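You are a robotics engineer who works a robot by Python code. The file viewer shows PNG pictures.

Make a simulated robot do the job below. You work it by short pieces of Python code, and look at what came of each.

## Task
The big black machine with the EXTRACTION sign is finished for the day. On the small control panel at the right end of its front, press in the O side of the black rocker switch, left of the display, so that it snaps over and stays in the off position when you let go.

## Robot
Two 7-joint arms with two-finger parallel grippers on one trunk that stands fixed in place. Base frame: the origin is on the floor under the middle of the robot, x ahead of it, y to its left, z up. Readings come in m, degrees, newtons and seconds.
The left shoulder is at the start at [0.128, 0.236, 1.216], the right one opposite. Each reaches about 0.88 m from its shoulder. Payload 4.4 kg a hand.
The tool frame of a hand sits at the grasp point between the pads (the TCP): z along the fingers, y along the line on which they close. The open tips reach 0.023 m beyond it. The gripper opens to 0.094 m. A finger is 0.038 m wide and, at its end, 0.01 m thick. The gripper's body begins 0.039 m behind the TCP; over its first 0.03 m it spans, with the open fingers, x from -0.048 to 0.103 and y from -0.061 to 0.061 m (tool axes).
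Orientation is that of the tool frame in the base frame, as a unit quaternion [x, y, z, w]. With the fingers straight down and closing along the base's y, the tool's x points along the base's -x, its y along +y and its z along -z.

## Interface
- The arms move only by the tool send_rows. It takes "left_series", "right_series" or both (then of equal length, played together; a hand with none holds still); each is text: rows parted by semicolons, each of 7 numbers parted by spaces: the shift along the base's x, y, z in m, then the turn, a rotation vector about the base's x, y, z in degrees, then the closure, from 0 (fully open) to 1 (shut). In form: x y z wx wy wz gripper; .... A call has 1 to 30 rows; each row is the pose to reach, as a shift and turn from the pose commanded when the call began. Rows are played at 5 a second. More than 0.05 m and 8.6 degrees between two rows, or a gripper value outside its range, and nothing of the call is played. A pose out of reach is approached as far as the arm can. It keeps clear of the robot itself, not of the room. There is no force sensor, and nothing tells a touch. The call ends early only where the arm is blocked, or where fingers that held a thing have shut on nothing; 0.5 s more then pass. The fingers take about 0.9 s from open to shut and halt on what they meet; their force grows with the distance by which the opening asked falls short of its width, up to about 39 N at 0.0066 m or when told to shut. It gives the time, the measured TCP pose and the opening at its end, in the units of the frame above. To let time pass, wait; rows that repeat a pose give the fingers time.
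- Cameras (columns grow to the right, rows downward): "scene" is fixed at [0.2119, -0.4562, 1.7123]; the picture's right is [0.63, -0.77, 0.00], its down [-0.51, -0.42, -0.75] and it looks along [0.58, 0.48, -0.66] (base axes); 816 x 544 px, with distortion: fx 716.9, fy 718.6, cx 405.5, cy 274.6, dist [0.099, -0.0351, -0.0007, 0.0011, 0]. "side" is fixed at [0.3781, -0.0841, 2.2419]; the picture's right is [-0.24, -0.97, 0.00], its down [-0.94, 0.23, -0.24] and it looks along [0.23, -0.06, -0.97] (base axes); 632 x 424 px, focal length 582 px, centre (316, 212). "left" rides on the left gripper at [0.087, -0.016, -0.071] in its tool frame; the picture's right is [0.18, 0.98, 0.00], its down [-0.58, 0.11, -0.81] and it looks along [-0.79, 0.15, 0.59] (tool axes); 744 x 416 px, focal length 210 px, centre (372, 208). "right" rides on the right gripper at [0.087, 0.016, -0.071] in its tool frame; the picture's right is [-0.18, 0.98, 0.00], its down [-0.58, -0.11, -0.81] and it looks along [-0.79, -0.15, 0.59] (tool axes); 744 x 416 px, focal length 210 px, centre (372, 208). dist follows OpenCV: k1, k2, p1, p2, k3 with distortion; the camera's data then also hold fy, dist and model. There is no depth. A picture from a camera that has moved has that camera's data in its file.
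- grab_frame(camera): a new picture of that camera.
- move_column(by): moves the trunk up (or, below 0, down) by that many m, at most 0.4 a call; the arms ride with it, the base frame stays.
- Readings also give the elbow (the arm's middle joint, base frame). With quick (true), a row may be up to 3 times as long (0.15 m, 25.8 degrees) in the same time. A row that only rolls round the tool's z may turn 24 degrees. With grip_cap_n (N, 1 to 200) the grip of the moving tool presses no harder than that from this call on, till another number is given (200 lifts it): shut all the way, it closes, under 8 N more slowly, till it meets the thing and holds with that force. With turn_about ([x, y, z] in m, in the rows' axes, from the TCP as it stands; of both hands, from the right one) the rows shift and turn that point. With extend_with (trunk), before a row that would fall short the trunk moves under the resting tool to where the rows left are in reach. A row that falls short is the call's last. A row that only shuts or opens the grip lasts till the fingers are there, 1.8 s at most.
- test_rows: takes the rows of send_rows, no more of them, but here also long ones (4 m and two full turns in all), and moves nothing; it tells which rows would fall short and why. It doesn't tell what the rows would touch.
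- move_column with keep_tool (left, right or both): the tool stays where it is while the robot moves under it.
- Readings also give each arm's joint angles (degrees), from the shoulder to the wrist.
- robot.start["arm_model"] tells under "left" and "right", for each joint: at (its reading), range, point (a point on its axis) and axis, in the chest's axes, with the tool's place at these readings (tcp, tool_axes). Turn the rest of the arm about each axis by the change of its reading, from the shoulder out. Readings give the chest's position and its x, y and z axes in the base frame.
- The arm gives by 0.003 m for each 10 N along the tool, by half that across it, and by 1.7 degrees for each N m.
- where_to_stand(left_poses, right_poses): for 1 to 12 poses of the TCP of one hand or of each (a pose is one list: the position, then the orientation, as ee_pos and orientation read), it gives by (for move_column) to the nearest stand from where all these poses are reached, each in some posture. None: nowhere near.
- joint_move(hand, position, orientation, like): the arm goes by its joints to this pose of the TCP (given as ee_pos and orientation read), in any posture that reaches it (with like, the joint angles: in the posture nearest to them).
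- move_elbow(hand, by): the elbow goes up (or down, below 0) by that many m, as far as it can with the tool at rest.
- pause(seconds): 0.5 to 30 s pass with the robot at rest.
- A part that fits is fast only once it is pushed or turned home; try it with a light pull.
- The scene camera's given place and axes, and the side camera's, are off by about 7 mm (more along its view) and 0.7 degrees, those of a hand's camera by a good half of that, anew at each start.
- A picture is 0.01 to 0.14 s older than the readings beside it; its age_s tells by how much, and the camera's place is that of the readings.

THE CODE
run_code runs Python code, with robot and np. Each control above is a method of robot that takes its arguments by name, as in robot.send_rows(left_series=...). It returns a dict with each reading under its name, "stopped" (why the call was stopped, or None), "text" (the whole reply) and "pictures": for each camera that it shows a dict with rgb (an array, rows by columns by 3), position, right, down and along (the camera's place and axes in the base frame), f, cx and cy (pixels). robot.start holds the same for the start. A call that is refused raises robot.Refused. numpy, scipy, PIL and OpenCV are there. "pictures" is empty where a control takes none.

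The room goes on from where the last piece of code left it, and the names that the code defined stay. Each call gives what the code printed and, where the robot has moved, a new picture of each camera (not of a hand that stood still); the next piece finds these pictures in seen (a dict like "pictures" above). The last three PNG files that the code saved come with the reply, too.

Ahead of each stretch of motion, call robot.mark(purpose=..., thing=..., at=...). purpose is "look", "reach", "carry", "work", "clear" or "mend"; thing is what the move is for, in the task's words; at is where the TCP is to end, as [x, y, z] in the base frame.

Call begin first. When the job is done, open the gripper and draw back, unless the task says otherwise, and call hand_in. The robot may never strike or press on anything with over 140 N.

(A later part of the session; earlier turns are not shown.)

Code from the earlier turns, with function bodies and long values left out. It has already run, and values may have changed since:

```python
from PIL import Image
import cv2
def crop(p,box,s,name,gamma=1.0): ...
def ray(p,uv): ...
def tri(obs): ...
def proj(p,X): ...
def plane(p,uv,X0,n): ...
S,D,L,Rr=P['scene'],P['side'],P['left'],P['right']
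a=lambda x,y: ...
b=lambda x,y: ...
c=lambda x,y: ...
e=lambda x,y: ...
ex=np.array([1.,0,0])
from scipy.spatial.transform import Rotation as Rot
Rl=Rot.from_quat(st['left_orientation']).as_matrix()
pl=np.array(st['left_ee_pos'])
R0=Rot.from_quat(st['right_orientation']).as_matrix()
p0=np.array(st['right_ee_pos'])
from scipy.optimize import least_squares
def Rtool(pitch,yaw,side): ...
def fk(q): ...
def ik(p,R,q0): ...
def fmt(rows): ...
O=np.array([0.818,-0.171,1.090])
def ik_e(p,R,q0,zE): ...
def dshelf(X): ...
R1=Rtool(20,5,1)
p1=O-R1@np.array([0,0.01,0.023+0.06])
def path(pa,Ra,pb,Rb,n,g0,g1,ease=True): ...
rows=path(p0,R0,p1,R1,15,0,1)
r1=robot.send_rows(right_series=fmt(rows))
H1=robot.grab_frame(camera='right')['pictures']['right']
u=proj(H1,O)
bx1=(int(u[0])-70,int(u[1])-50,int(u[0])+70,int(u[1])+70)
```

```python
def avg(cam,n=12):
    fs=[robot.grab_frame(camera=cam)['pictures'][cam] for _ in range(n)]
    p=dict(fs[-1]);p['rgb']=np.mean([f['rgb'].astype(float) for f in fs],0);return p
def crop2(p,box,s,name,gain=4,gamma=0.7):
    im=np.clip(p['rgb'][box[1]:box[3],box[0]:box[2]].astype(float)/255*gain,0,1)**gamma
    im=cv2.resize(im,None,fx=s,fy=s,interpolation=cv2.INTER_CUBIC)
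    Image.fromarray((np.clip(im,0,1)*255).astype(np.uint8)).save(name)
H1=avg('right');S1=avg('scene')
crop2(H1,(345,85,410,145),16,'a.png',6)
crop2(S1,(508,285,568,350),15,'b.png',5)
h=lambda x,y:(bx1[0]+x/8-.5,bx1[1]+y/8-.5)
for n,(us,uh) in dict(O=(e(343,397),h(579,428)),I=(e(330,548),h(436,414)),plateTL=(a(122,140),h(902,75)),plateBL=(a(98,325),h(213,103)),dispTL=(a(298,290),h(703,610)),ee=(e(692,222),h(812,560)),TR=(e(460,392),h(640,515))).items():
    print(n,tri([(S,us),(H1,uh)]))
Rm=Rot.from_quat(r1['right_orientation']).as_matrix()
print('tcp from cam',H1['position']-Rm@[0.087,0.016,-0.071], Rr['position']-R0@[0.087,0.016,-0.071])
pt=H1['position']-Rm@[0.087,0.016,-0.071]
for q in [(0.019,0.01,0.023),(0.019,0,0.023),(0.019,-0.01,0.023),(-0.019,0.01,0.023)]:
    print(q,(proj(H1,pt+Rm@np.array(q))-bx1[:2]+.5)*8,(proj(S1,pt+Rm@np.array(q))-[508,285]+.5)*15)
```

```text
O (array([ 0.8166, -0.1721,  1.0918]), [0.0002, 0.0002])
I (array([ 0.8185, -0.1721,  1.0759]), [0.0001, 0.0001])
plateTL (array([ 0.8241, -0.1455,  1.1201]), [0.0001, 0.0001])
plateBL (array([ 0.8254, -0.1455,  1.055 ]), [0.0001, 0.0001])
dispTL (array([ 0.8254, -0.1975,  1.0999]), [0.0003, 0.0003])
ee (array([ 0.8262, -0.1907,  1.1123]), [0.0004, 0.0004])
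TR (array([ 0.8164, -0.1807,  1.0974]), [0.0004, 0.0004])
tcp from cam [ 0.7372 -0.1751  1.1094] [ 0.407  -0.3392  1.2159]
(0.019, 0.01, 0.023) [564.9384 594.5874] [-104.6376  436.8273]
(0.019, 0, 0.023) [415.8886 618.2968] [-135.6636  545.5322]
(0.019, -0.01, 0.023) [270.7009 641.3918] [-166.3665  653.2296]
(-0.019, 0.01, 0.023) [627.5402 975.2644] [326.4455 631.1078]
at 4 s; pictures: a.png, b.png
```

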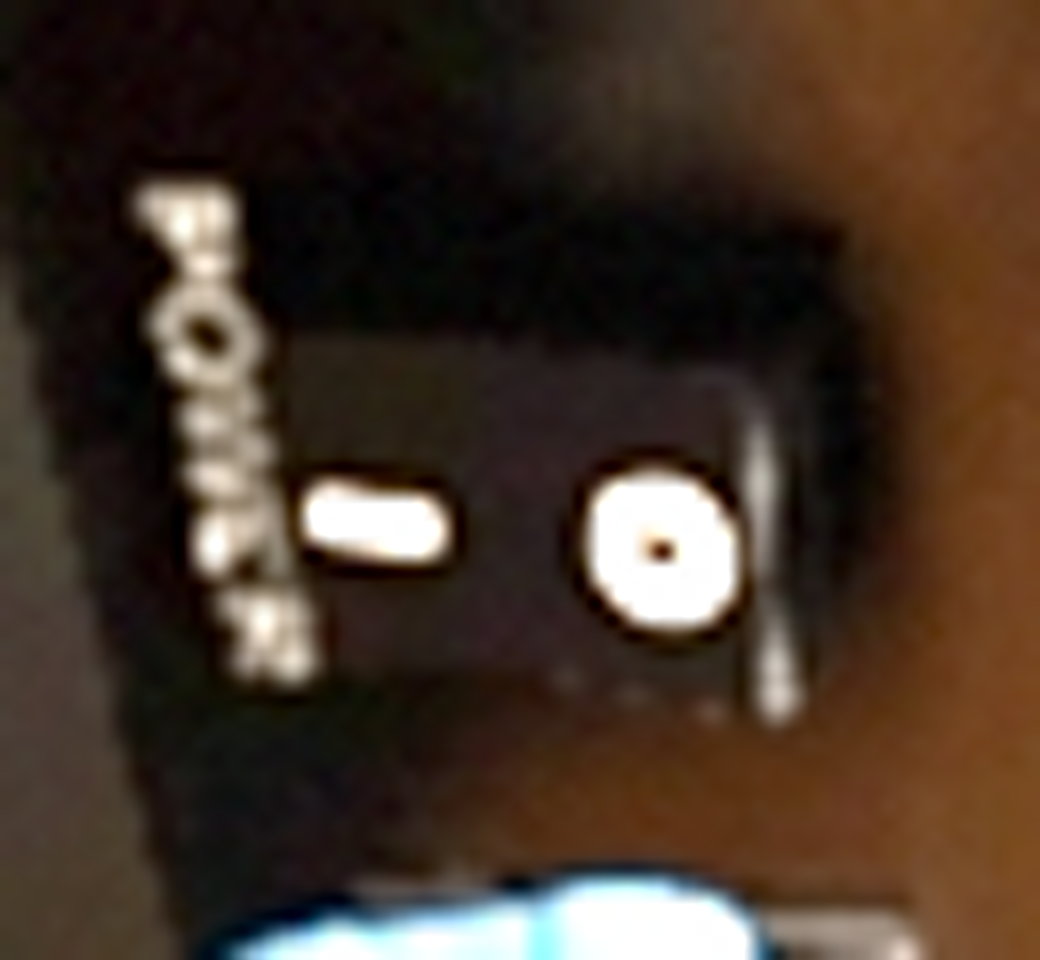

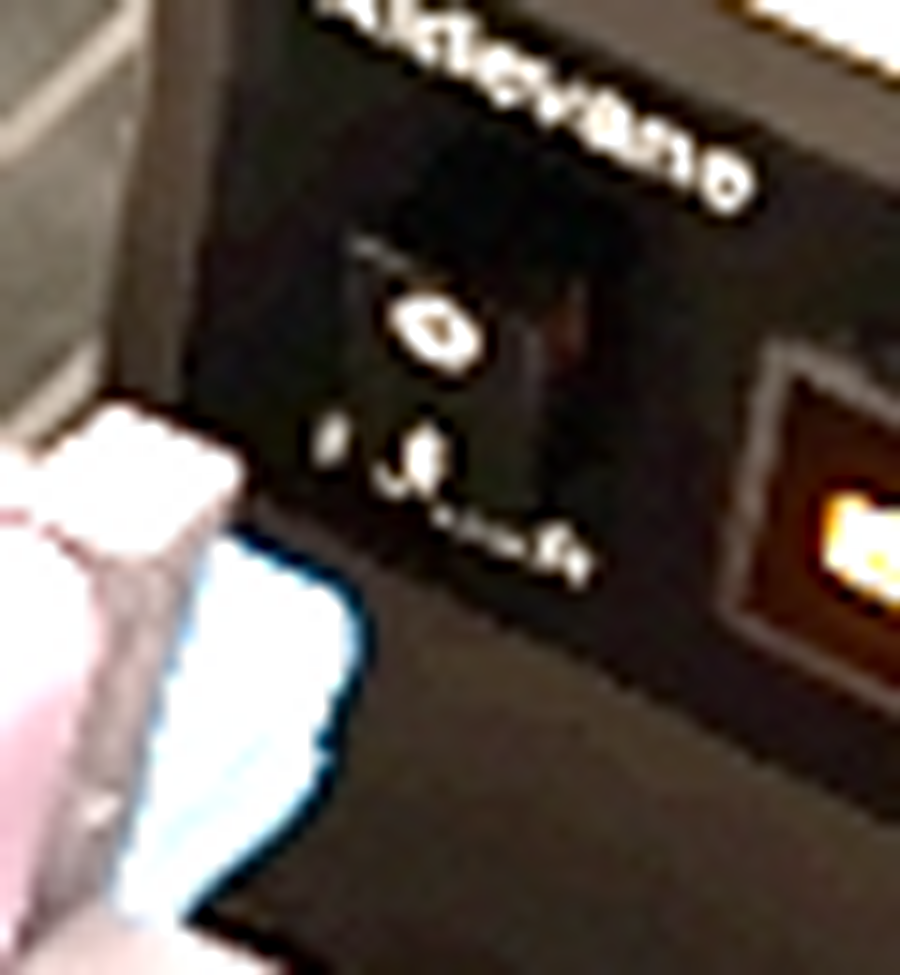

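```python
crop2(H1,(330,130,430,250),9,'a.png',1.3,0.7)
crop2(H1,(220,210,560,330),4,'b.png',2.5,0.7)
D1=avg('side')
crop2(D1,(290,140,370,220),12,'c.png',1.3,0.7)
for q in [(0.019,0.01,0.023),(-0.019,0.01,0.023)]:
    print(q,(proj(D1,pt+Rm@np.array(q))-[290,140]+.5)*12)
print(Rm.T@H1['right'],Rm.T@H1['down'],Rm.T@H1['along'])
print(R0.T@Rr['right'],R0.T@Rr['down'],R0.T@Rr['along'])
print(np.degrees(Rot.from_matrix(Rm@R1.T).as_rotvec()))
```

```text
(0.019, 0.01, 0.023) [187.8996 259.7083]
(-0.019, 0.01, 0.023) [398.9805 192.4816]
[-0.1835  0.983  -0.0023] [-0.5798 -0.1101 -0.8074] [-0.7937 -0.1468  0.5902]
[-0.184   0.9829 -0.0024] [-0.5824 -0.1109 -0.8054] [-0.7918 -0.1468  0.5928]
[ 0.2499 -0.1126  0.0178]
at 4 s; pictures: a.png, b.png, c.png
```

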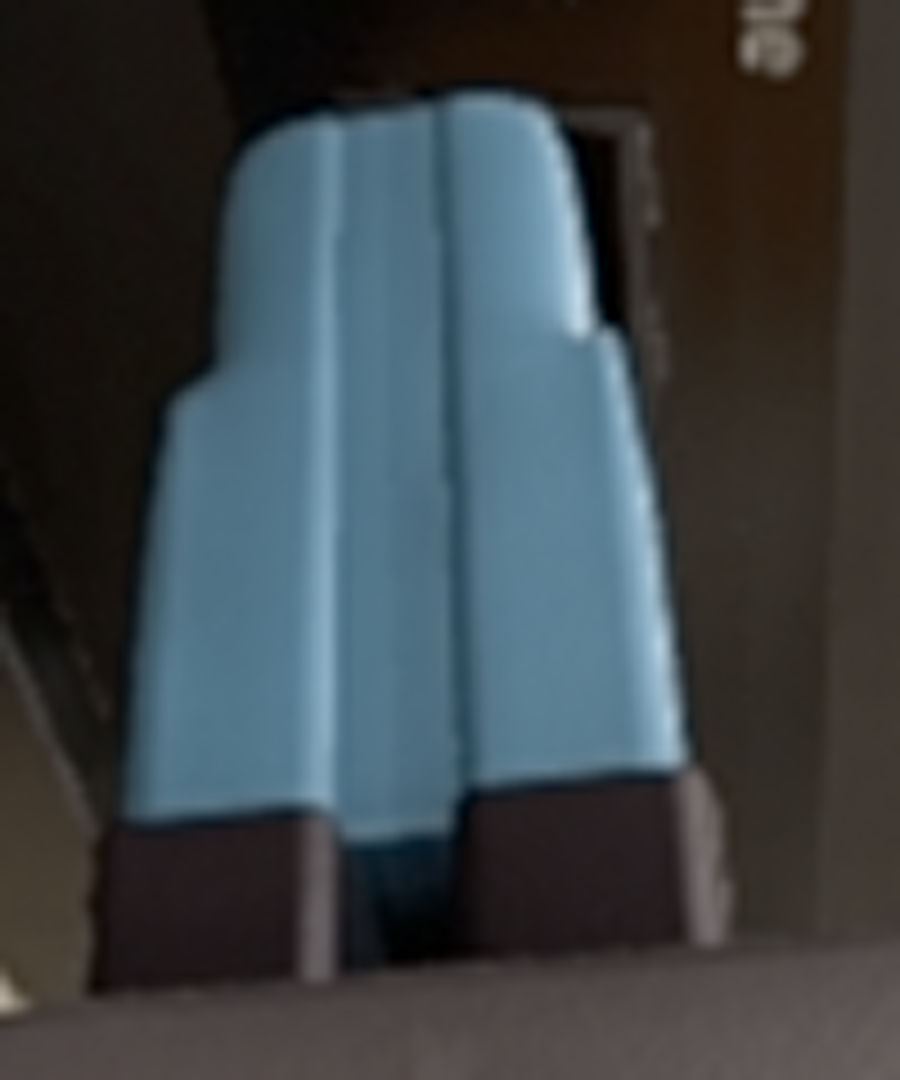

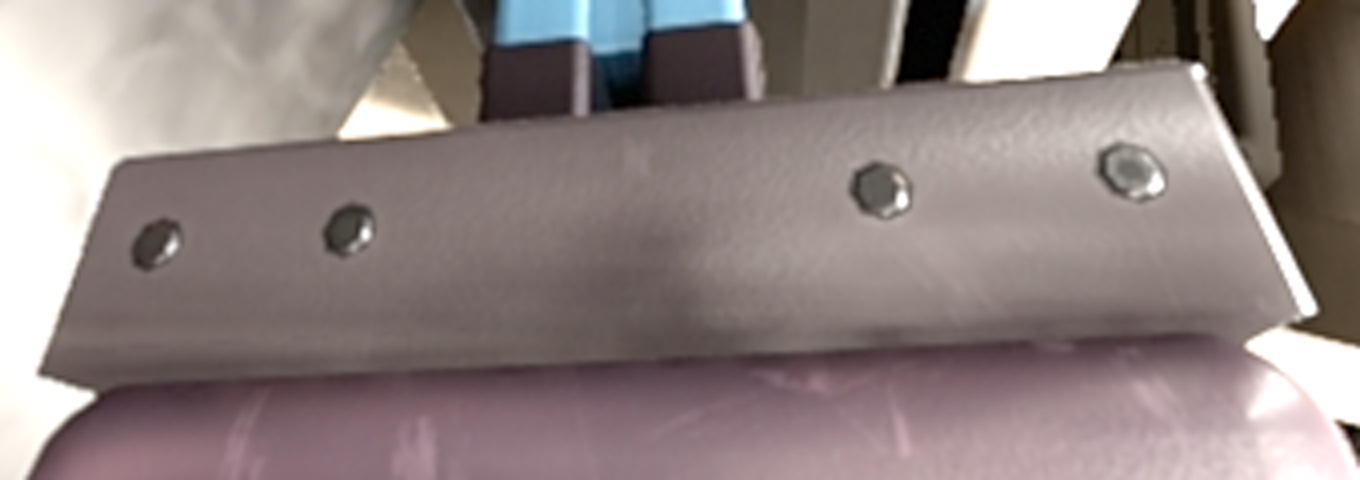

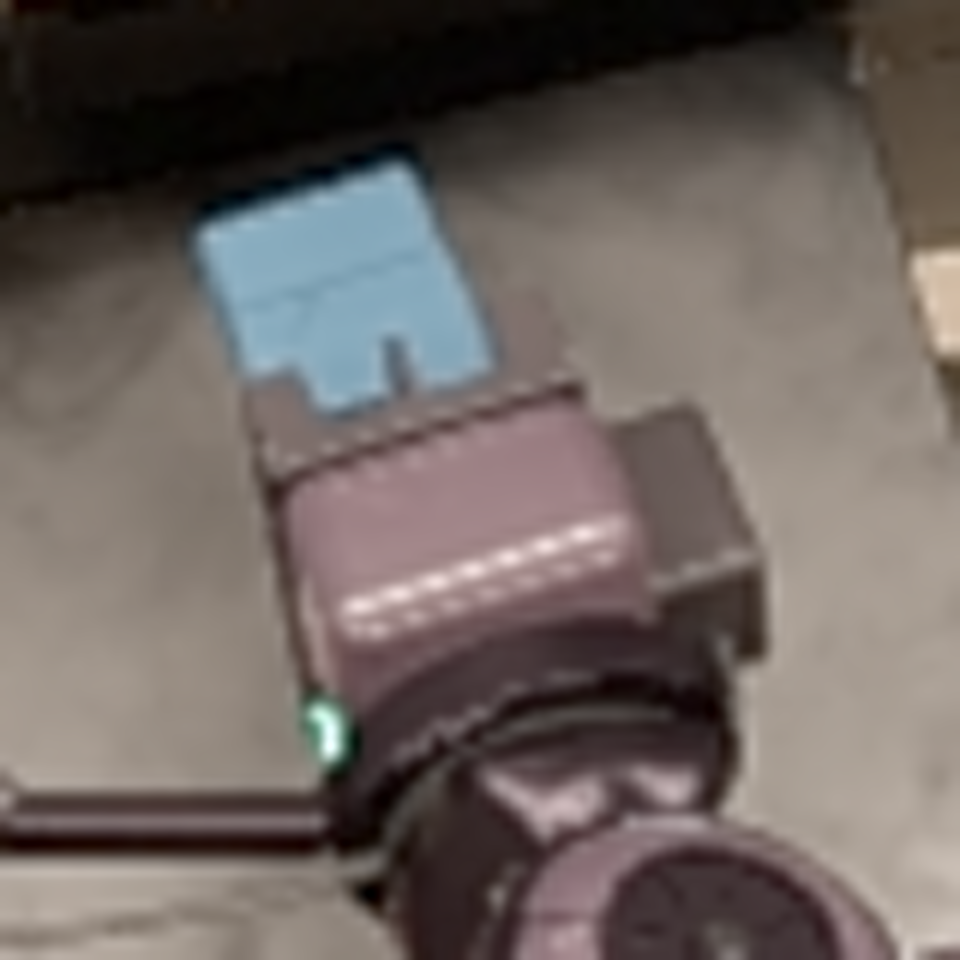

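```python
def ortho(M):
    U,_,V=np.linalg.svd(M);return U@V
axes=lambda p:ortho(np.c_[p['right'],p['down'],p['along']])
Rc=ortho((Rm.T@axes(H1)+R0.T@axes(Rr))/2);tc=np.array([0.087,0.016,-0.071])
def cam_with(p,pos,A):
    q={k:v for k,v in p.items() if k!='rgb'};q.update(position=pos,right=A[:,0],down=A[:,1],along=A[:,2]);return q
def pert(p,d): return cam_with(p,p['position']+d[:3],Rot.from_rotvec(d[3:]).as_matrix()@axes(p))
cr=lambda x0,y0,s:(lambda x,y:(x0+x/s-.5,y0+y/s-.5))
fa=cr(330,130,9);fb=cr(220,210,4);fc=cr(290,140,12);fo=cr(200,100,3);fs=cr(508,285,15);fl=cr(30,150,5);fh=cr(345,85,16)
Ht=cam_with(H1,tc,Rc)
known=[((0.0185,0,0.0225),fa(388,110),1),((0.0185,-0.0472,0.0225),fo(274,169),1),((0.0185,0.0472,0.0225),fo(794,85),1),((-0.0185,-0.0472,0.0225),fo(351,285),1.5),((-0.0185,0.0472,0.0225),fo(764,235),1.5)]
sym=[(fb(157,244),fb(1132,172),(0.026,0.038,-0.044)),(fb(350,230),fb(882,190),(0.026,0.02,-0.044)),(fb(115,160),fb(1200,62),(0.026,0.045,-0.039)),(fb(38,375),fb(1320,315),(0.026,0.045,-0.055)),(fa(125,822),fa(690,768),(0.019,0.014,-0.025)),(fa(170,398),fa(620,328),(0.019,0.012,0.003))]
poses=[(np.array([0.737,-0.1758,1.1087]),ortho((Rm+R1+axes(H1)@Rc.T)/3))]
feat={'O':[('S',e(343,397)),(0,h(579,428))],'I':[('S',e(330,548)),(0,h(436,414))],
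'plateTL':[('S',a(122,140)),(0,h(902,75))],'plateBL':[('S',a(98,325)),(0,h(213,103))],'dispTL':[('S',a(298,290)),(0,h(703,610))],'ee':[('S',e(692,222)),(0,h(812,560))],'TR':[('S',e(460,392)),(0,fh(780,722))],'TL':[('S',e(243,292)),(0,fh(750,375))],
'red':[('S',a(790,600)),('D',b(618,358)),('L',c(540,322))],'grey':[('S',a(975,695)),('D',b(752,322)),('L',c(420,308))],'tri':[('S',a(1005,98)),('D',b(718,130)),('L',c(155,760))],'led':[('S',a(1105,633)),('L',c(315,375))]}
tipobs=[('S',0,(-0.0185,0.0095,0.0225),fs(358,598)),('D',0,(0.019,0.01,0.023),fc(190,228)),('D',0,(-0.019,0.01,0.023),fc(410,155))]
def BA():
    names=list(feat);n=len(poses)
    def unpack(x):
        cams={'S':pert(S,x[0:6]),'D':pert(D,x[6:12]),'L':pert(L,x[12:18])};Hc=pert(Ht,x[18:24]);k=24;ps=[]
        for i,(p,R) in enumerate(poses):
            p=p+x[k:k+3];R=Rot.from_rotvec(x[k+3:k+6]).as_matrix()@R;k+=6;ps.append((p,R))
            cams[i]=cam_with(Hc,p+R@Hc['position'],R@axes(Hc))
        sy=x[k:k+3*len(sym)].reshape(-1,3);k+=3*len(sym)
        return cams,Hc,ps,sy,x[k:].reshape(-1,3)
    def res(x):
        cams,Hc,ps,sy,X=unpack(x);r=[]
        for j,(sp,sr) in enumerate([(.006,.5),(.006,.5),(.003,.3),(.003,.3)]):
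            r+=[x[6*j:6*j+3]/sp,x[6*j+3:6*j+6]/np.radians(sr)]
        for i in range(n): r+=[x[24+6*i:27+6*i]/.0006,x[27+6*i:30+6*i]/np.radians(.12)]
        for q,uv,s in known: r.append((proj(Hc,q)-uv)/s)
        for (u1,u2,q0),q in zip(sym,sy): r+=[(proj(Hc,q*[1,-1,1])-u1)/.6,(proj(Hc,q)-u2)/.6,(q-q0)/.02]
        for nme,Xi in zip(names,X):
            for cn,uv in feat[nme]: r.append((proj(cams[cn],Xi)-uv)/(1.0 if nme in('red','grey','tri') else .5))
        for cn,i,q,uv in tipobs: r.append((proj(cams[cn],ps[i][0]+ps[i][1]@np.array(q))-uv)/.7)
        for q,uv in [((0.0185,-0.0565,0.0225),fl(882,870)),((-0.0185,-0.0565,0.0225),fl(1035,765)),((0.0185,0.0472,0.0225),fl(545,640))]:
            r.append((proj(cams['S'],pl+Rl@np.array(q))-uv)/1.5)
        xs=np.array([X[names.index(k)][0] for k in('plateTL','plateBL','ee')]);r.append((xs-xs.mean())/.0005)
        return np.concatenate(r)
    x0=np.r_[np.zeros(24+6*n),np.ravel([s[2] for s in sym]),np.zeros(3*len(names))]
    cams=unpack(x0)[0]
    x0[-3*len(names):]=np.ravel([tri([(cams[cn],uv) for cn,uv in feat[k]])[0] for k in names])
    so=least_squares(res,x0,x_scale=0.001);cams,Hc,ps,sy,X=unpack(so.x)
    sd=np.sqrt(np.diag(np.linalg.inv(so.jac.T@so.jac)))[-3*len(names):].reshape(-1,3)
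    print('chi2',2*so.cost,len(so.fun)-len(so.x));print(so.x[:24+6*n].reshape(-1,6))
    for k,Xi,s in zip(names,X,sd): print(k,Xi,s)
    return cams,Hc,ps,dict(zip(names,X))
cams,Hc,ps,F=BA()
```

```text
chi2 18.803513921741104 67
[[ 0.0055  0.0036 -0.0058  0.0009  0.0065 -0.0023]
 [-0.0019  0.0006 -0.0005  0.0011  0.003  -0.0014]
 [ 0.0012 -0.0002 -0.0013  0.0015 -0.0006  0.0019]
 [ 0.0008 -0.0032 -0.0018  0.0014 -0.0016  0.001 ]
 [ 0.0001 -0.0002  0.     -0.0001 -0.     -0.0001]]
O [ 0.8126 -0.1722  1.0887] [0.0013 0.0009 0.0009]
I [ 0.8144 -0.1721  1.0729] [0.0013 0.0009 0.001 ]
plateTL [ 0.821  -0.1459  1.1166] [0.0012 0.0008 0.0008]
plateBL [ 0.8213 -0.1457  1.0521] [0.0013 0.0008 0.0011]
dispTL [ 0.8213 -0.1973  1.0969] [0.0013 0.0009 0.0009]
ee [ 0.8216 -0.1906  1.1091] [0.0012 0.0009 0.0009]
TR [ 0.8126 -0.1807  1.094 ] [0.0012 0.0009 0.0009]
TL [ 0.8125 -0.1637  1.0938] [0.0013 0.0008 0.0009]
red [ 0.8168 -0.327   1.0814] [0.0029 0.0014 0.0032]
grey [ 0.8183 -0.3692  1.0796] [0.003  0.0014 0.0033]
tri [ 0.8113 -0.3355  1.241 ] [0.0027 0.0014 0.0025]
led [ 0.8227 -0.3873  1.1097] [0.0028 0.0013 0.003 ]
at 4 s; pictures: none, as the robot has not moved
```

```python
p2=np.array([0.7765,-0.1745,1.0887])
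robot.mark(purpose='reach',thing='O side of the black rocker switch',at=[float(v) for v in p2])
d=p2-ps[0][0]
r2=robot.send_rows(right_series=fmt([np.r_[d*s,0,0,0,1] for s in (0.25,0.6,0.87,1)]))
print(r2['text'])
H2=avg('right');S2=avg('scene');D2=avg('side')
Rm2=Rot.from_quat(r2['right_orientation']).as_matrix()
print(H2['position']-Rm2@tc)
crop2(H2,(325,80,445,180),10,'a.png',2.5)
crop2(S2,(508,275,578,345),14,'b.png',3)
```

```text
time: 5.5
left_ee_pos: [0.4874, 0.0548, 1.2443]
left_orientation: [0.0, 1.0, 0.0, 0.0]
left_gripper_width: 0.0944
left_joint angles: [106.6, 52.1, -56.4, 114.1, 111.4, -104.0, 89.9]
left_elbow: [0.4568, 0.3889, 1.3107]
right_ee_pos: [0.7751, -0.1775, 1.0916]
right_orientation: [0.554, 0.604, 0.422, 0.389]
right_gripper_width: 0.0001
right_joint angles: [84.0, 60.5, -73.9, 102.0, -163.9, 54.4, -4.7]
right_elbow: [0.426, -0.4704, 1.1957]
right joints allow a turn about the tool's z of: [0.0, 0.0]
trunk travel left (down, up): [-0.206, 0.183]
chest position: [0.0821, 0.0008, 1.1964]
chest axes: [[0.9794, 0.0, -0.2022], [0.0, 1.0, 0.0], [0.2022, 0.0, 0.9794]]
[ 0.7751 -0.179   1.0898]
at 6 s; pictures: scene, right, side, a.png, b.png
```

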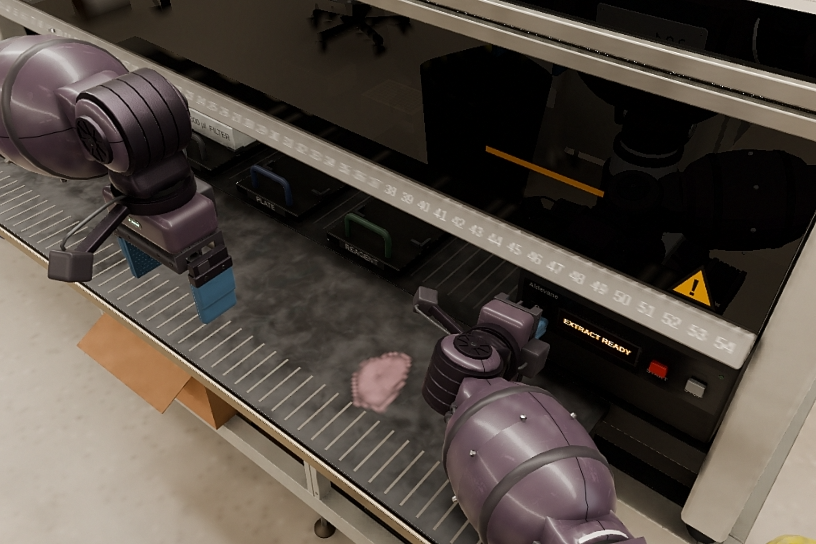

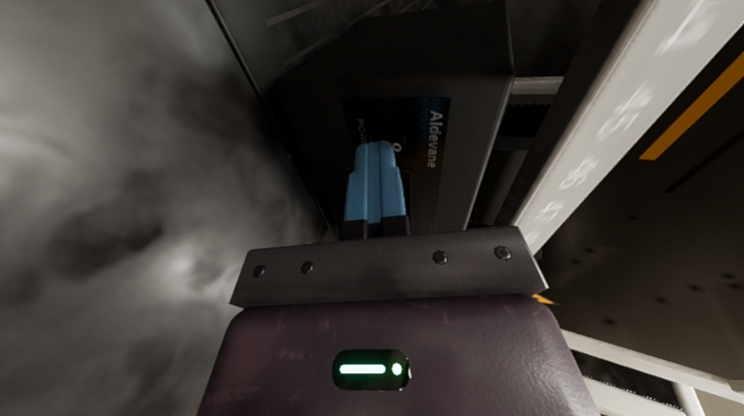

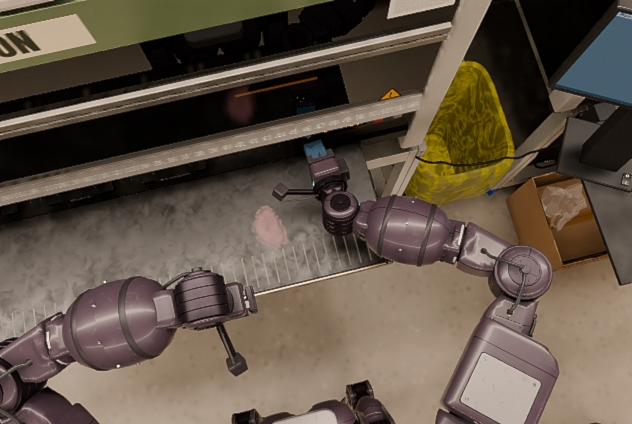

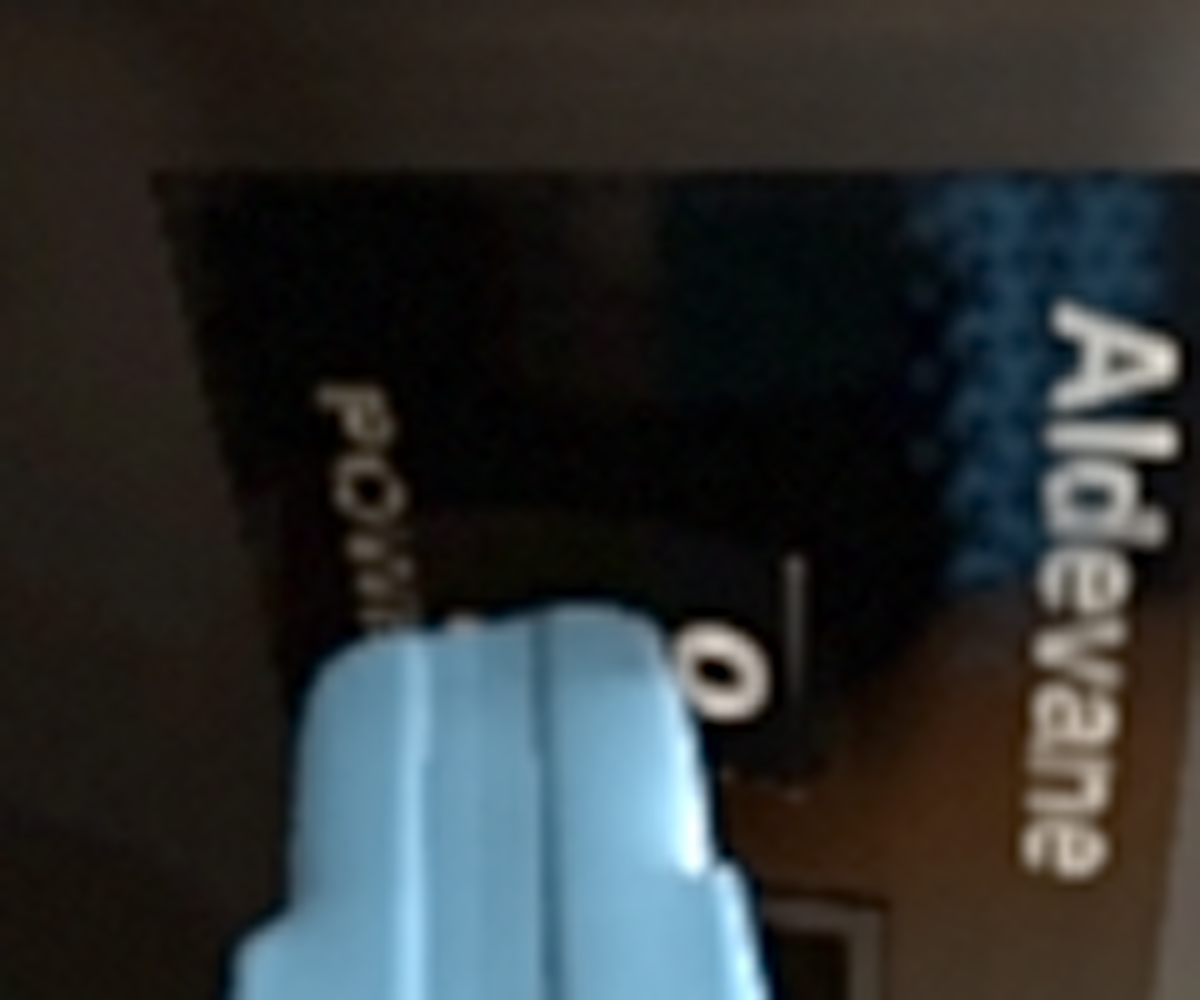

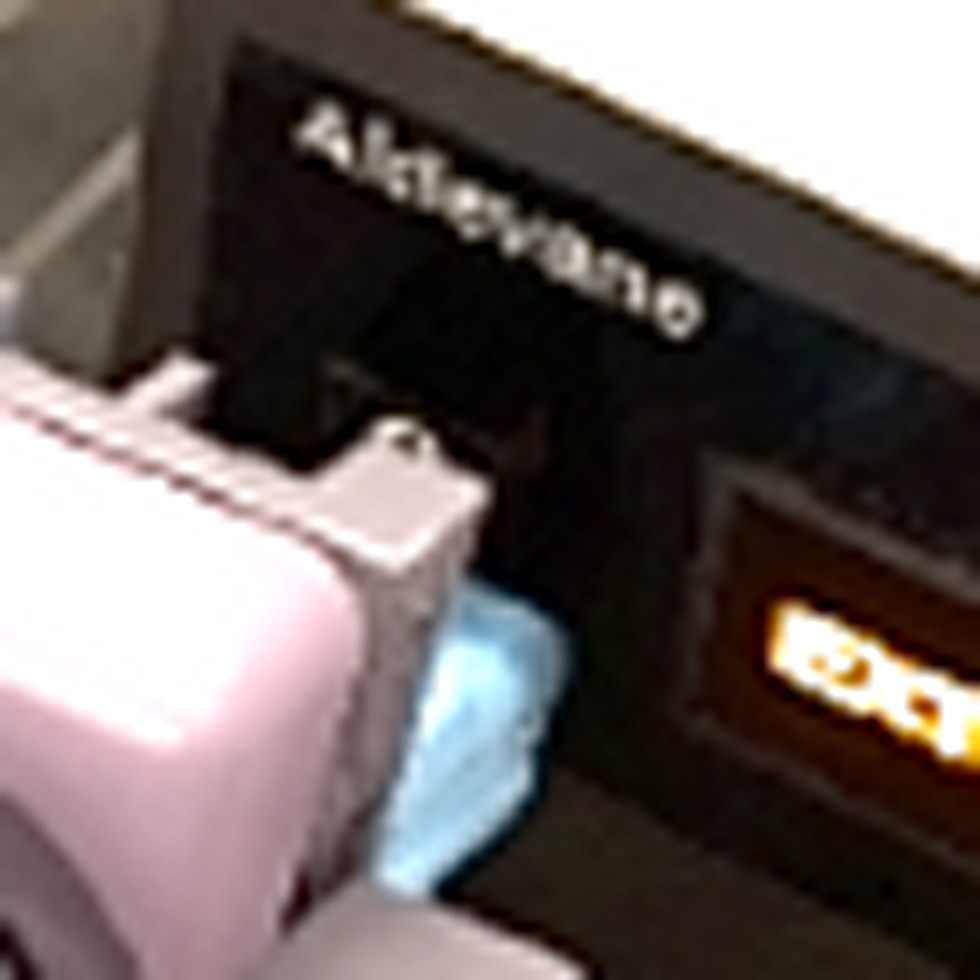

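```python
g=cr(325,80,10);gs=cr(508,275,14)
poses.append((np.array([0.7755,-0.1773,1.0902]),ortho((Rm2+R1+axes(H2)@Rc.T)/3)))
feat['O'].append((1,g(722,672)));feat['plateBL'].append((1,g(150,175)));feat['dispTL'].append((1,g(888,906)));feat['ee'].append((1,g(1066,850)));feat['TL'].append((1,g(796,550)))
tipobs.append(('S',1,(-0.0185,0.0095,0.0225),gs(562,626)))
cams,Hc,ps,F=BA()
print(ps[1][0], fk(r2['right_joint angles'])[0], fk(r1['right_joint angles'])[0])
for q in [(0.019,0.01,0.023),(0,0.01,0.023),(-0.019,0.01,0.023),(0,-0.01,0.023),(0,0.05,-0.039)]:
    X=ps[1][0]+ps[1][1]@np.array(q);print(q,X,F['O']-X)
# rail's lower edges in the hand picture
for uv in [(513,222),(631,0),(590,0)]:
    print(uv,plane(cams[1],uv,[0.79,0,0],ex))
print(robot.test_rows(right_series=fmt([[0.008,0.002,-0.001,0,0,0,1],[0.02,0.002,-0.001,0,0,0,1]]))['text'])
```

```text
chi2 23.50545843474151 79
[[ 0.0059  0.0038 -0.0058  0.0002  0.0057 -0.0008]
 [-0.0019  0.0007 -0.0005  0.0012  0.0027 -0.001 ]
 [ 0.0015 -0.0002 -0.0009  0.0011 -0.0012  0.0023]
 [ 0.0007 -0.0032 -0.0019  0.0012 -0.0006  0.0009]
 [ 0.0003  0.0002  0.0005 -0.0003 -0.0003  0.0004]
 [-0.0002 -0.0004 -0.0005  0.0004 -0.0001 -0.0004]]
O [ 0.8128 -0.1717  1.0893] [0.001  0.0007 0.0007]
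I [ 0.8147 -0.1716  1.0734] [0.0011 0.0007 0.0008]
plateTL [ 0.8212 -0.1454  1.1171] [0.001  0.0006 0.0006]
plateBL [ 0.8215 -0.1452  1.0523] [0.001  0.0006 0.0008]
dispTL [ 0.8217 -0.1967  1.0974] [0.0009 0.0007 0.0007]
ee [ 0.8218 -0.19    1.1097] [0.0009 0.0007 0.0006]
TR [ 0.8128 -0.1802  1.0945] [0.001  0.0007 0.0007]
TL [ 0.8129 -0.1631  1.0944] [0.001  0.0007 0.0006]
red [ 0.817  -0.3265  1.0823] [0.0028 0.0012 0.0031]
grey [ 0.8185 -0.3686  1.0806] [0.0029 0.0012 0.0032]
tri [ 0.8114 -0.3349  1.2418] [0.0026 0.0012 0.0024]
led [ 0.8229 -0.3867  1.1107] [0.0028 0.001  0.0029]
[ 0.7753 -0.1777  1.0897] [ 0.7752 -0.1776  1.0897] [ 0.7361 -0.1751  1.1094]
(0.019, 0.01, 0.023) [ 0.7986 -0.1567  1.0912] [ 0.0142 -0.015  -0.0019]
(0, 0.01, 0.023) [ 0.8002 -0.1756  1.0912] [ 0.0126  0.0039 -0.0019]
(-0.019, 0.01, 0.023) [ 0.8018 -0.1945  1.0912] [ 0.011   0.0228 -0.002 ]
(0, -0.01, 0.023) [ 0.7934 -0.1762  1.0724] [0.0194 0.0045 0.0169]
(0, 0.05, -0.039) [ 0.7558 -0.1793  1.1501] [ 0.0569  0.0076 -0.0608]
(513, 222) [ 0.79   -0.1977  1.1597]
(631, 0) [ 0.79   -0.1106  1.1576]
(590, 0) [ 0.79   -0.1097  1.1496]
every row is in reach
at 6 s; pictures: scene, side
```

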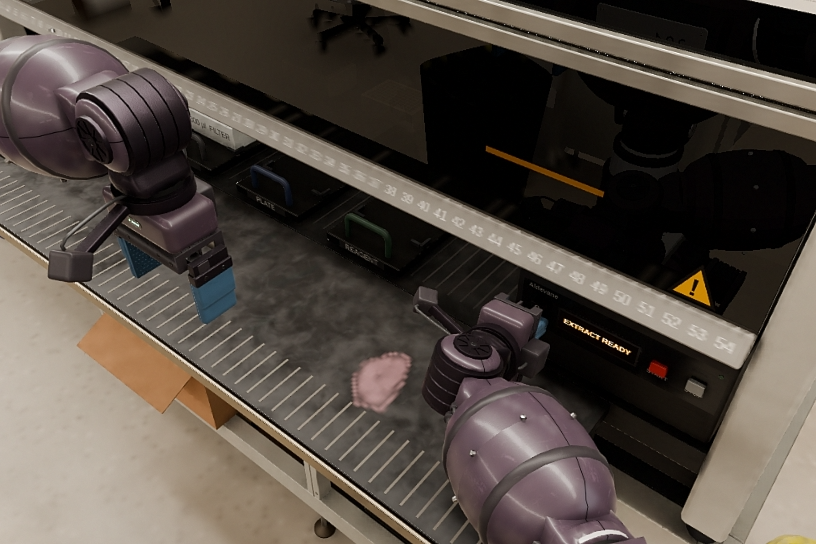

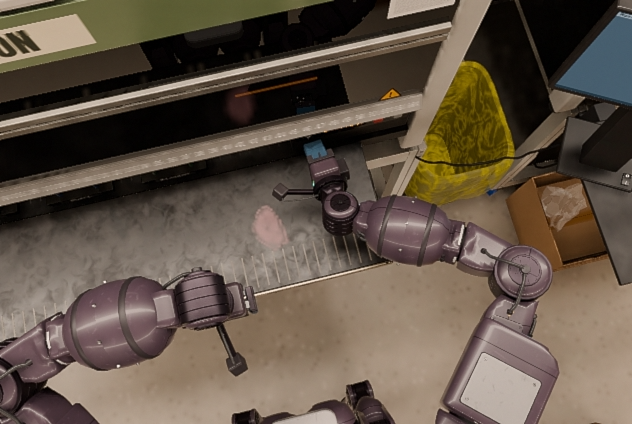

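```python
d=np.array([0.0175,0.002,-0.0007])
robot.mark(purpose='work',thing='O side of the black rocker switch',at=[float(v) for v in ps[1][0]+d])
r3=robot.send_rows(right_series=fmt([[x,d[1]*s,d[2]*s,0,0,0,1] for x,s in ((0.005,.5),(0.010,1),(0.013,1),(0.0155,1),(0.0175,1))]))
print(r3['text'])
H3=avg('right');S3=avg('scene')
print(fk(r3['right_joint angles'])[0])
crop2(H3,(325,80,445,180),10,'a.png',4)
crop2(S3,(500,250,740,450),4,'b.png',2)
```

```text
time: 6.8
left_ee_pos: [0.4877, 0.0558, 1.2437]
left_orientation: [-0.001, 1.0, 0.0, 0.0]
left_gripper_width: 0.0944
left_joint angles: [106.5, 52.1, -56.4, 114.0, 111.4, -103.9, 89.9]
left_elbow: [0.4568, 0.3889, 1.3107]
right_ee_pos: [0.7909, -0.1724, 1.0901]
right_orientation: [0.553, 0.604, 0.422, 0.389]
right_gripper_width: 0.0001
right_joint angles: [83.4, 58.2, -72.3, 98.4, -163.5, 53.3, -6.8]
right_elbow: [0.4329, -0.4551, 1.1874]
right joints allow a turn about the tool's z of: [190.0, -180.0]
trunk travel left (down, up): [-0.206, 0.183]
chest position: [0.0816, 0.0007, 1.1965]
chest axes: [[0.9795, 0.0, -0.2016], [0.0, 1.0, 0.0001], [0.2016, -0.0001, 0.9795]]
[ 0.7907 -0.1723  1.0887]
at 7 s; pictures: scene, right, side, a.png, b.png
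```

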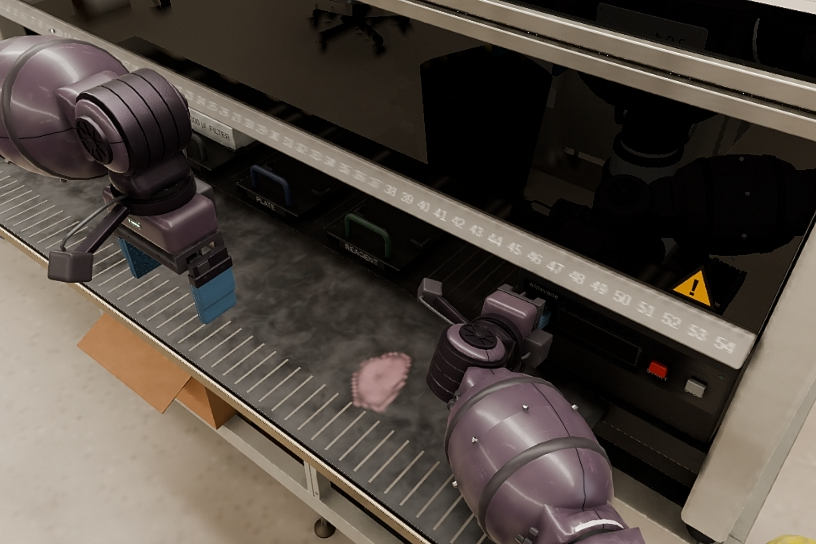

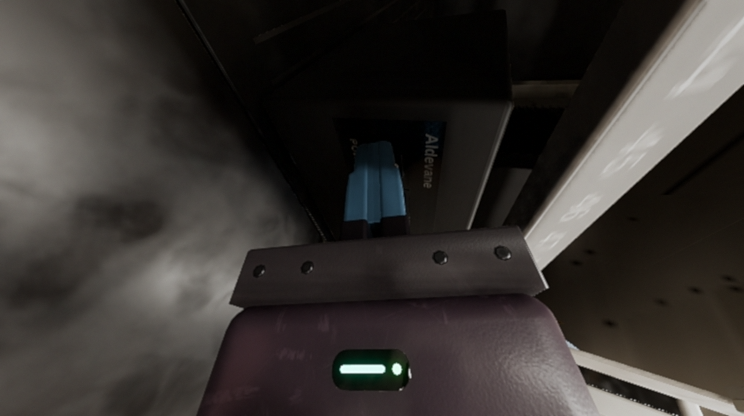

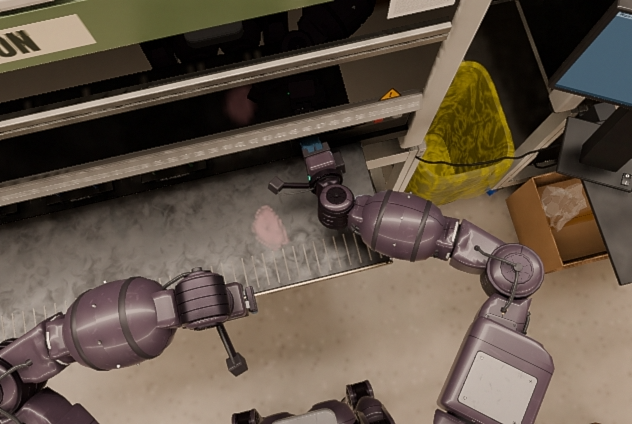

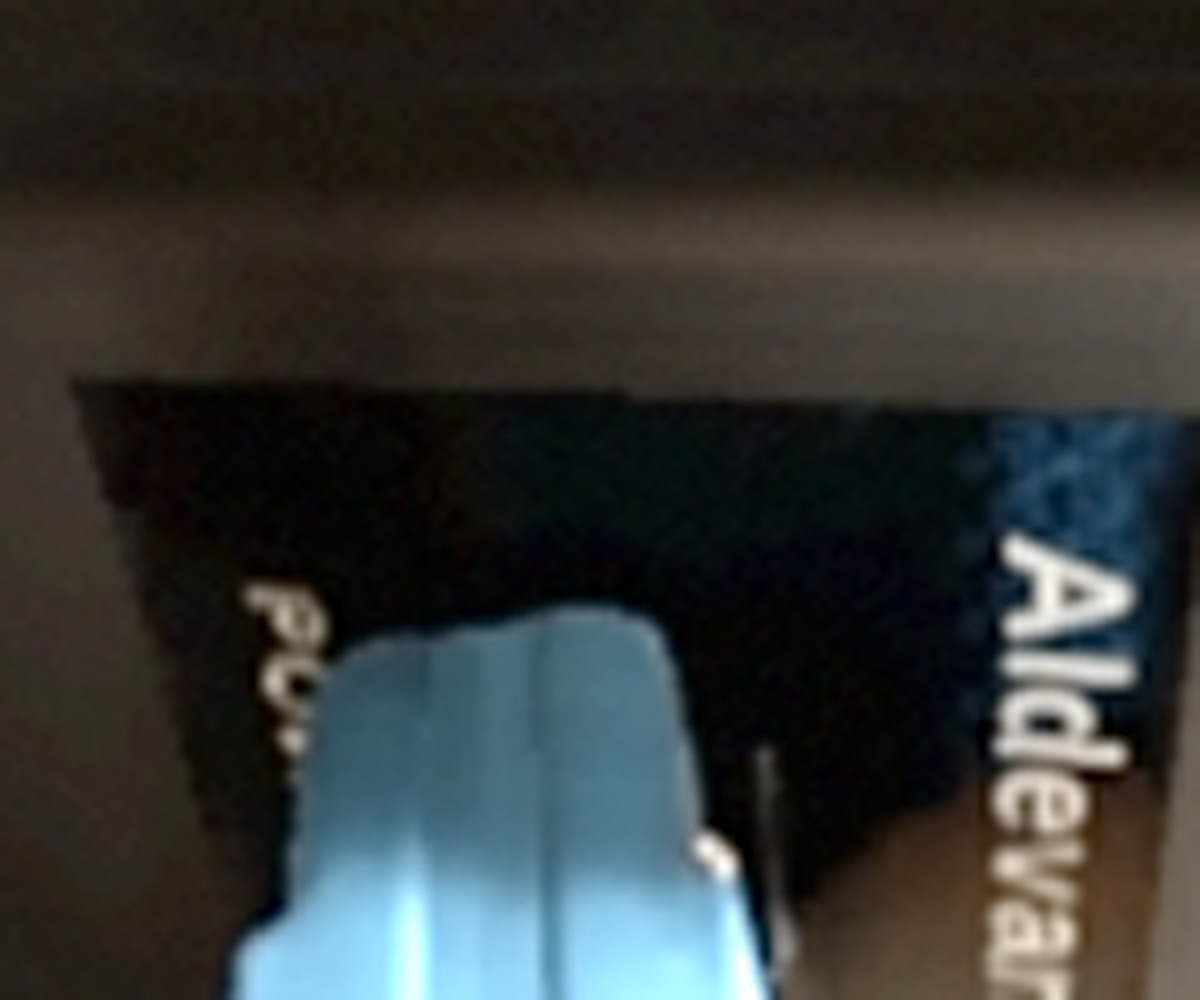

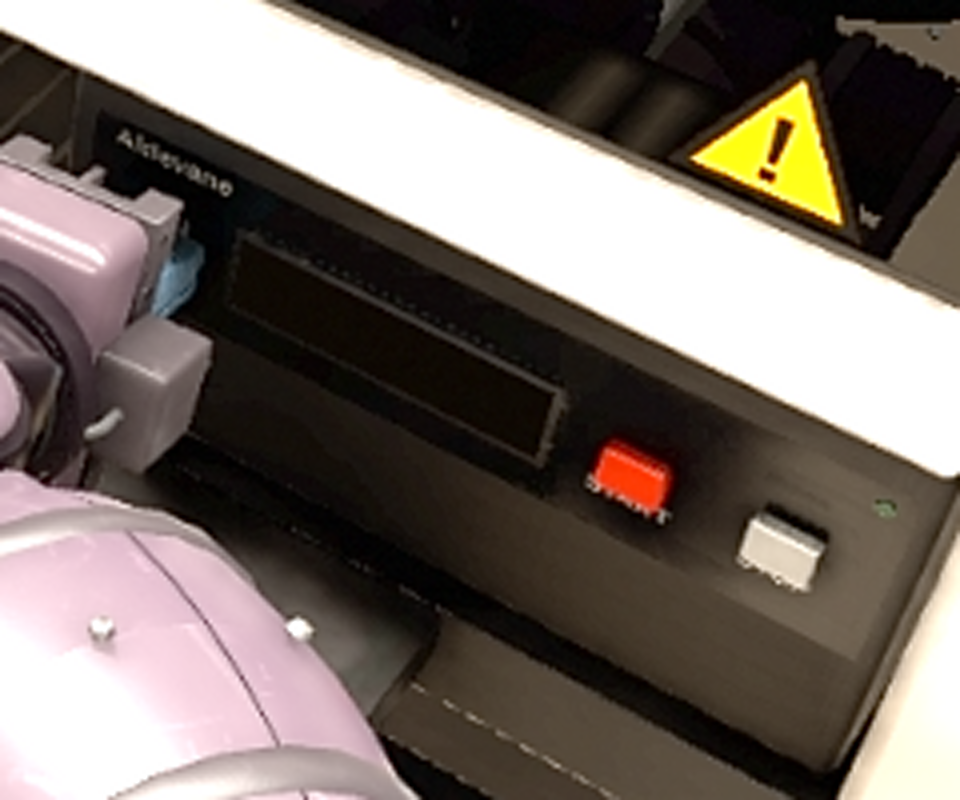

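```python
rows=[[-0.008,0,0,0,0,0,1],[-0.03,-0.001,0.006,0,0,0,1],[-0.06,-0.004,0.017,0,0,0,0.8],[-0.09,-0.008,0.028,0,0,0,0.5],[-0.115,-0.011,0.037,0,0,0,0.2],[-0.125,-0.012,0.04,0,0,0,0]]
t=robot.test_rows(right_series=fmt(rows))['text'];print(t)
if 'every row' in t:
    robot.mark(purpose='clear',thing='black rocker switch',at=[float(v) for v in np.array(r3['right_ee_pos'])+rows[-1][:3]])
    r4=robot.send_rows(right_series=fmt(rows));print(r4['text'])
    H4=avg('right');S4=avg('scene')
    crop2(S1,(518,285,568,335),12,'t1.png',5);crop2(S4,(518,285,568,335),12,'t2.png',5)
    Image.fromarray(np.hstack([np.array(Image.open('t1.png')),np.array(Image.open('t2.png'))])).save('a.png')
    u=proj(H4,F['O']).astype(int)
    crop2(H4,(u[0]-35,u[1]-25,u[0]+35,u[1]+30),14,'b.png',6)
    crop2(S4,(500,250,740,450),4,'c.png',2)
```

```text
every row is in reach
time: 9.1
left_ee_pos: [0.4886, 0.0558, 1.2444]
left_orientation: [0.0, 1.0, 0.0, 0.0]
left_gripper_width: 0.0944
left_joint angles: [106.5, 52.1, -56.4, 114.0, 111.4, -103.9, 89.9]
left_elbow: [0.4568, 0.3889, 1.3107]
right_ee_pos: [0.669, -0.1843, 1.1279]
right_orientation: [0.553, 0.604, 0.422, 0.39]
right_gripper_width: 0.0939
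right_joint angles: [81.9, 70.2, -69.1, 124.2, -161.9, 67.0, -2.9]
right_elbow: [0.3822, -0.5146, 1.2166]
right joints allow a turn about the tool's z of: [200.0, -190.0]
trunk travel left (down, up): [-0.206, 0.183]
chest position: [0.0821, 0.0008, 1.1967]
chest axes: [[0.9795, 0.0, -0.2014], [0.0, 1.0, 0.0], [0.2014, 0.0, 0.9795]]
at 9 s; pictures: scene, right, side, a.png, b.png, c.png
```

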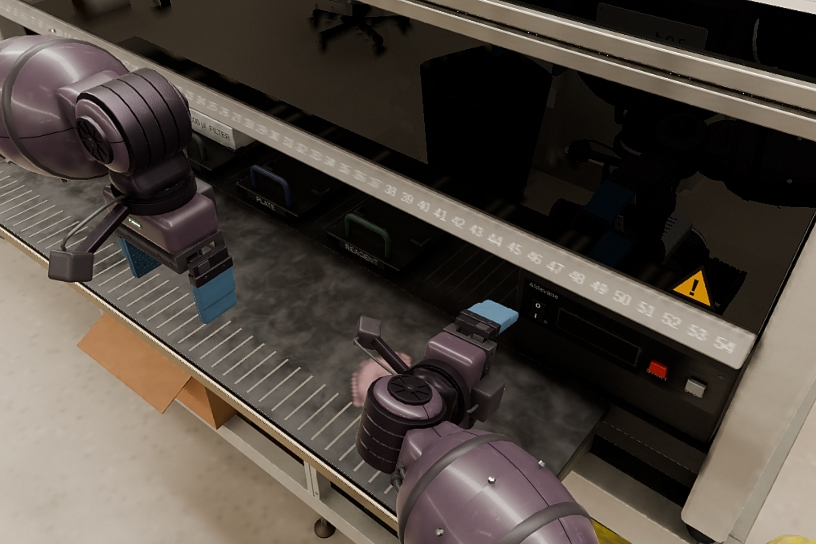

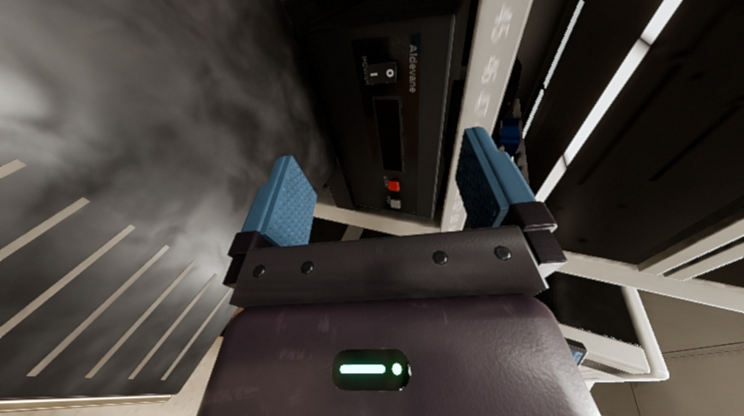

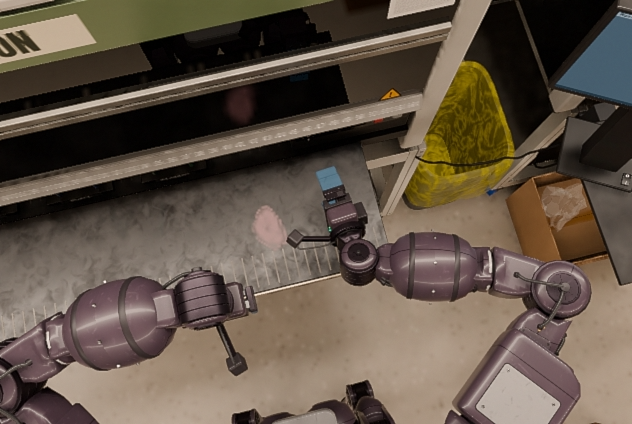

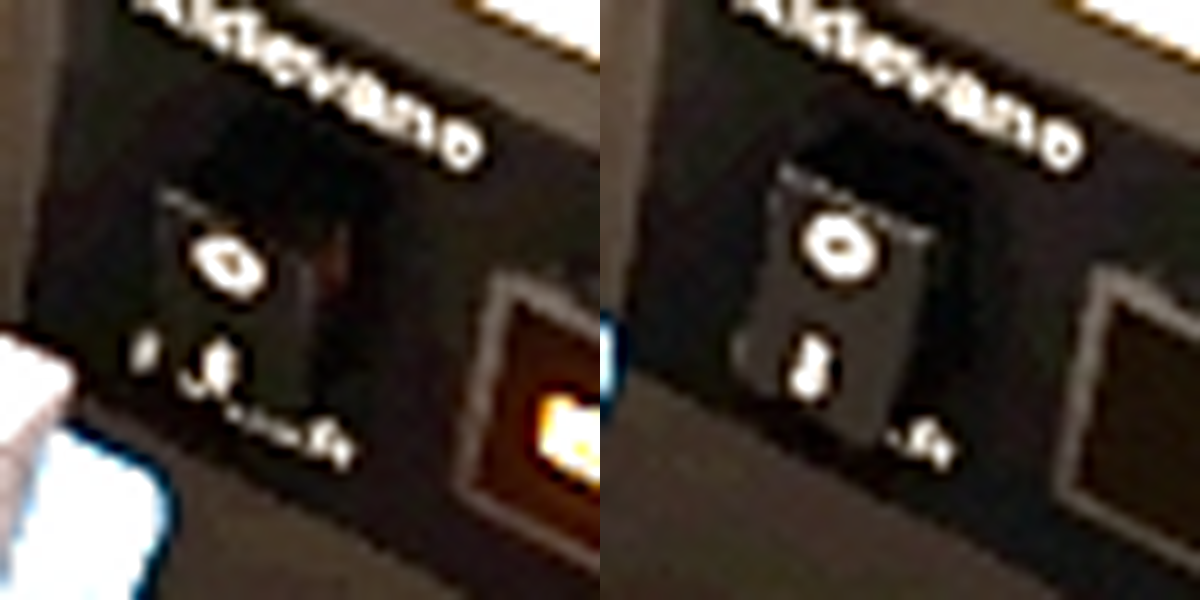

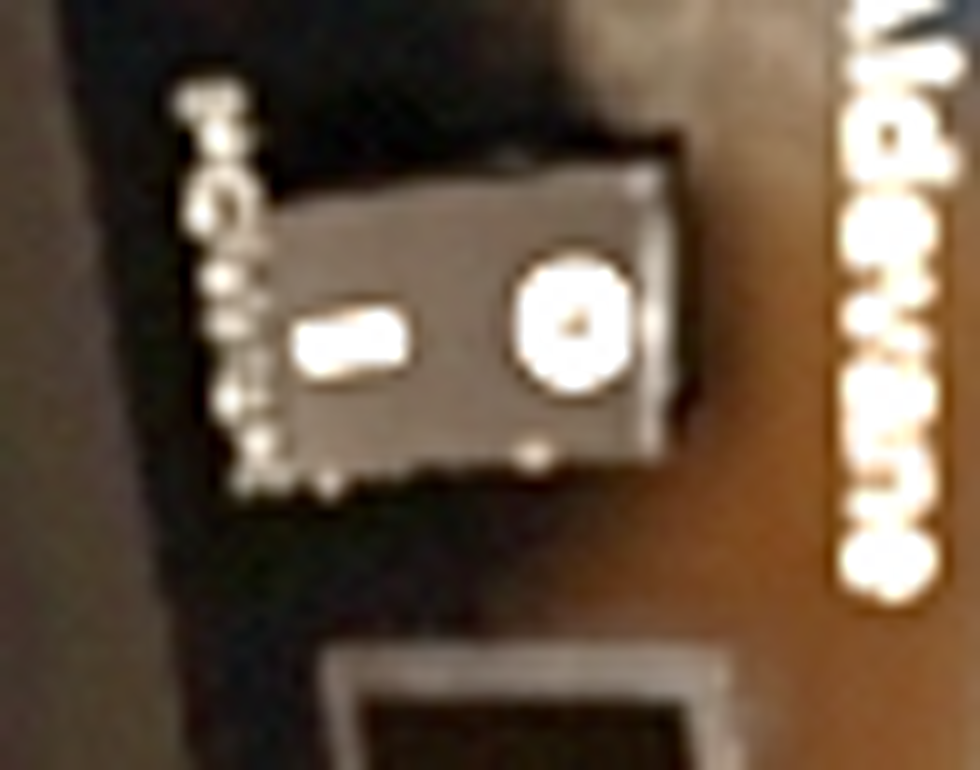

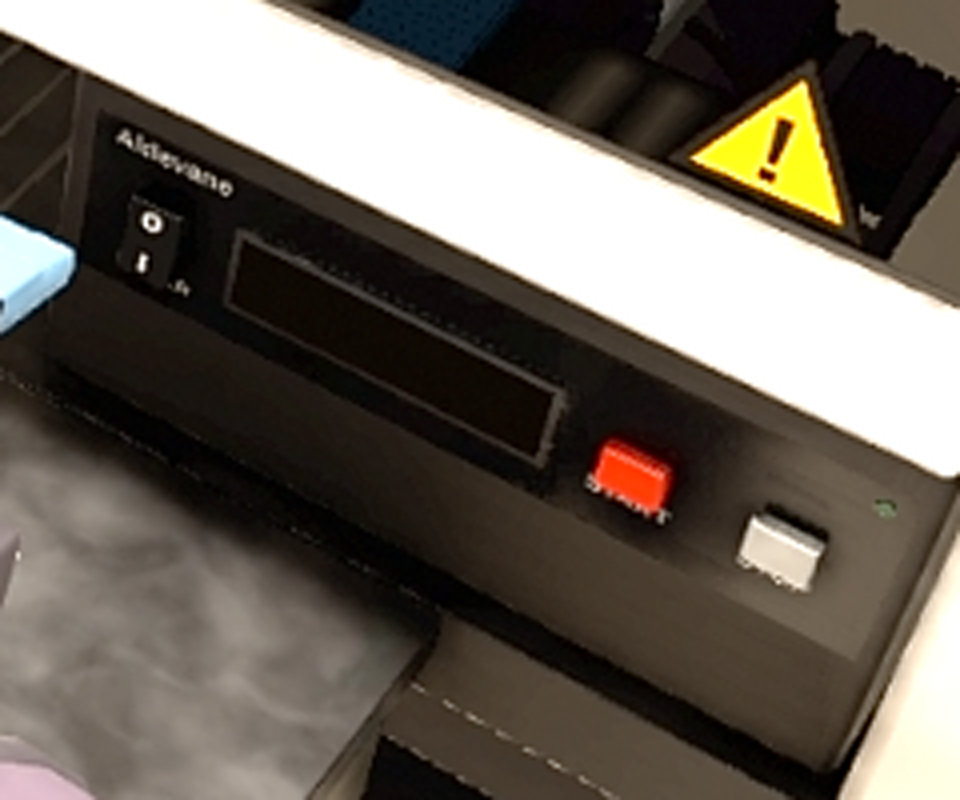

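Request:
hand_in()

```text
Handed in.
```

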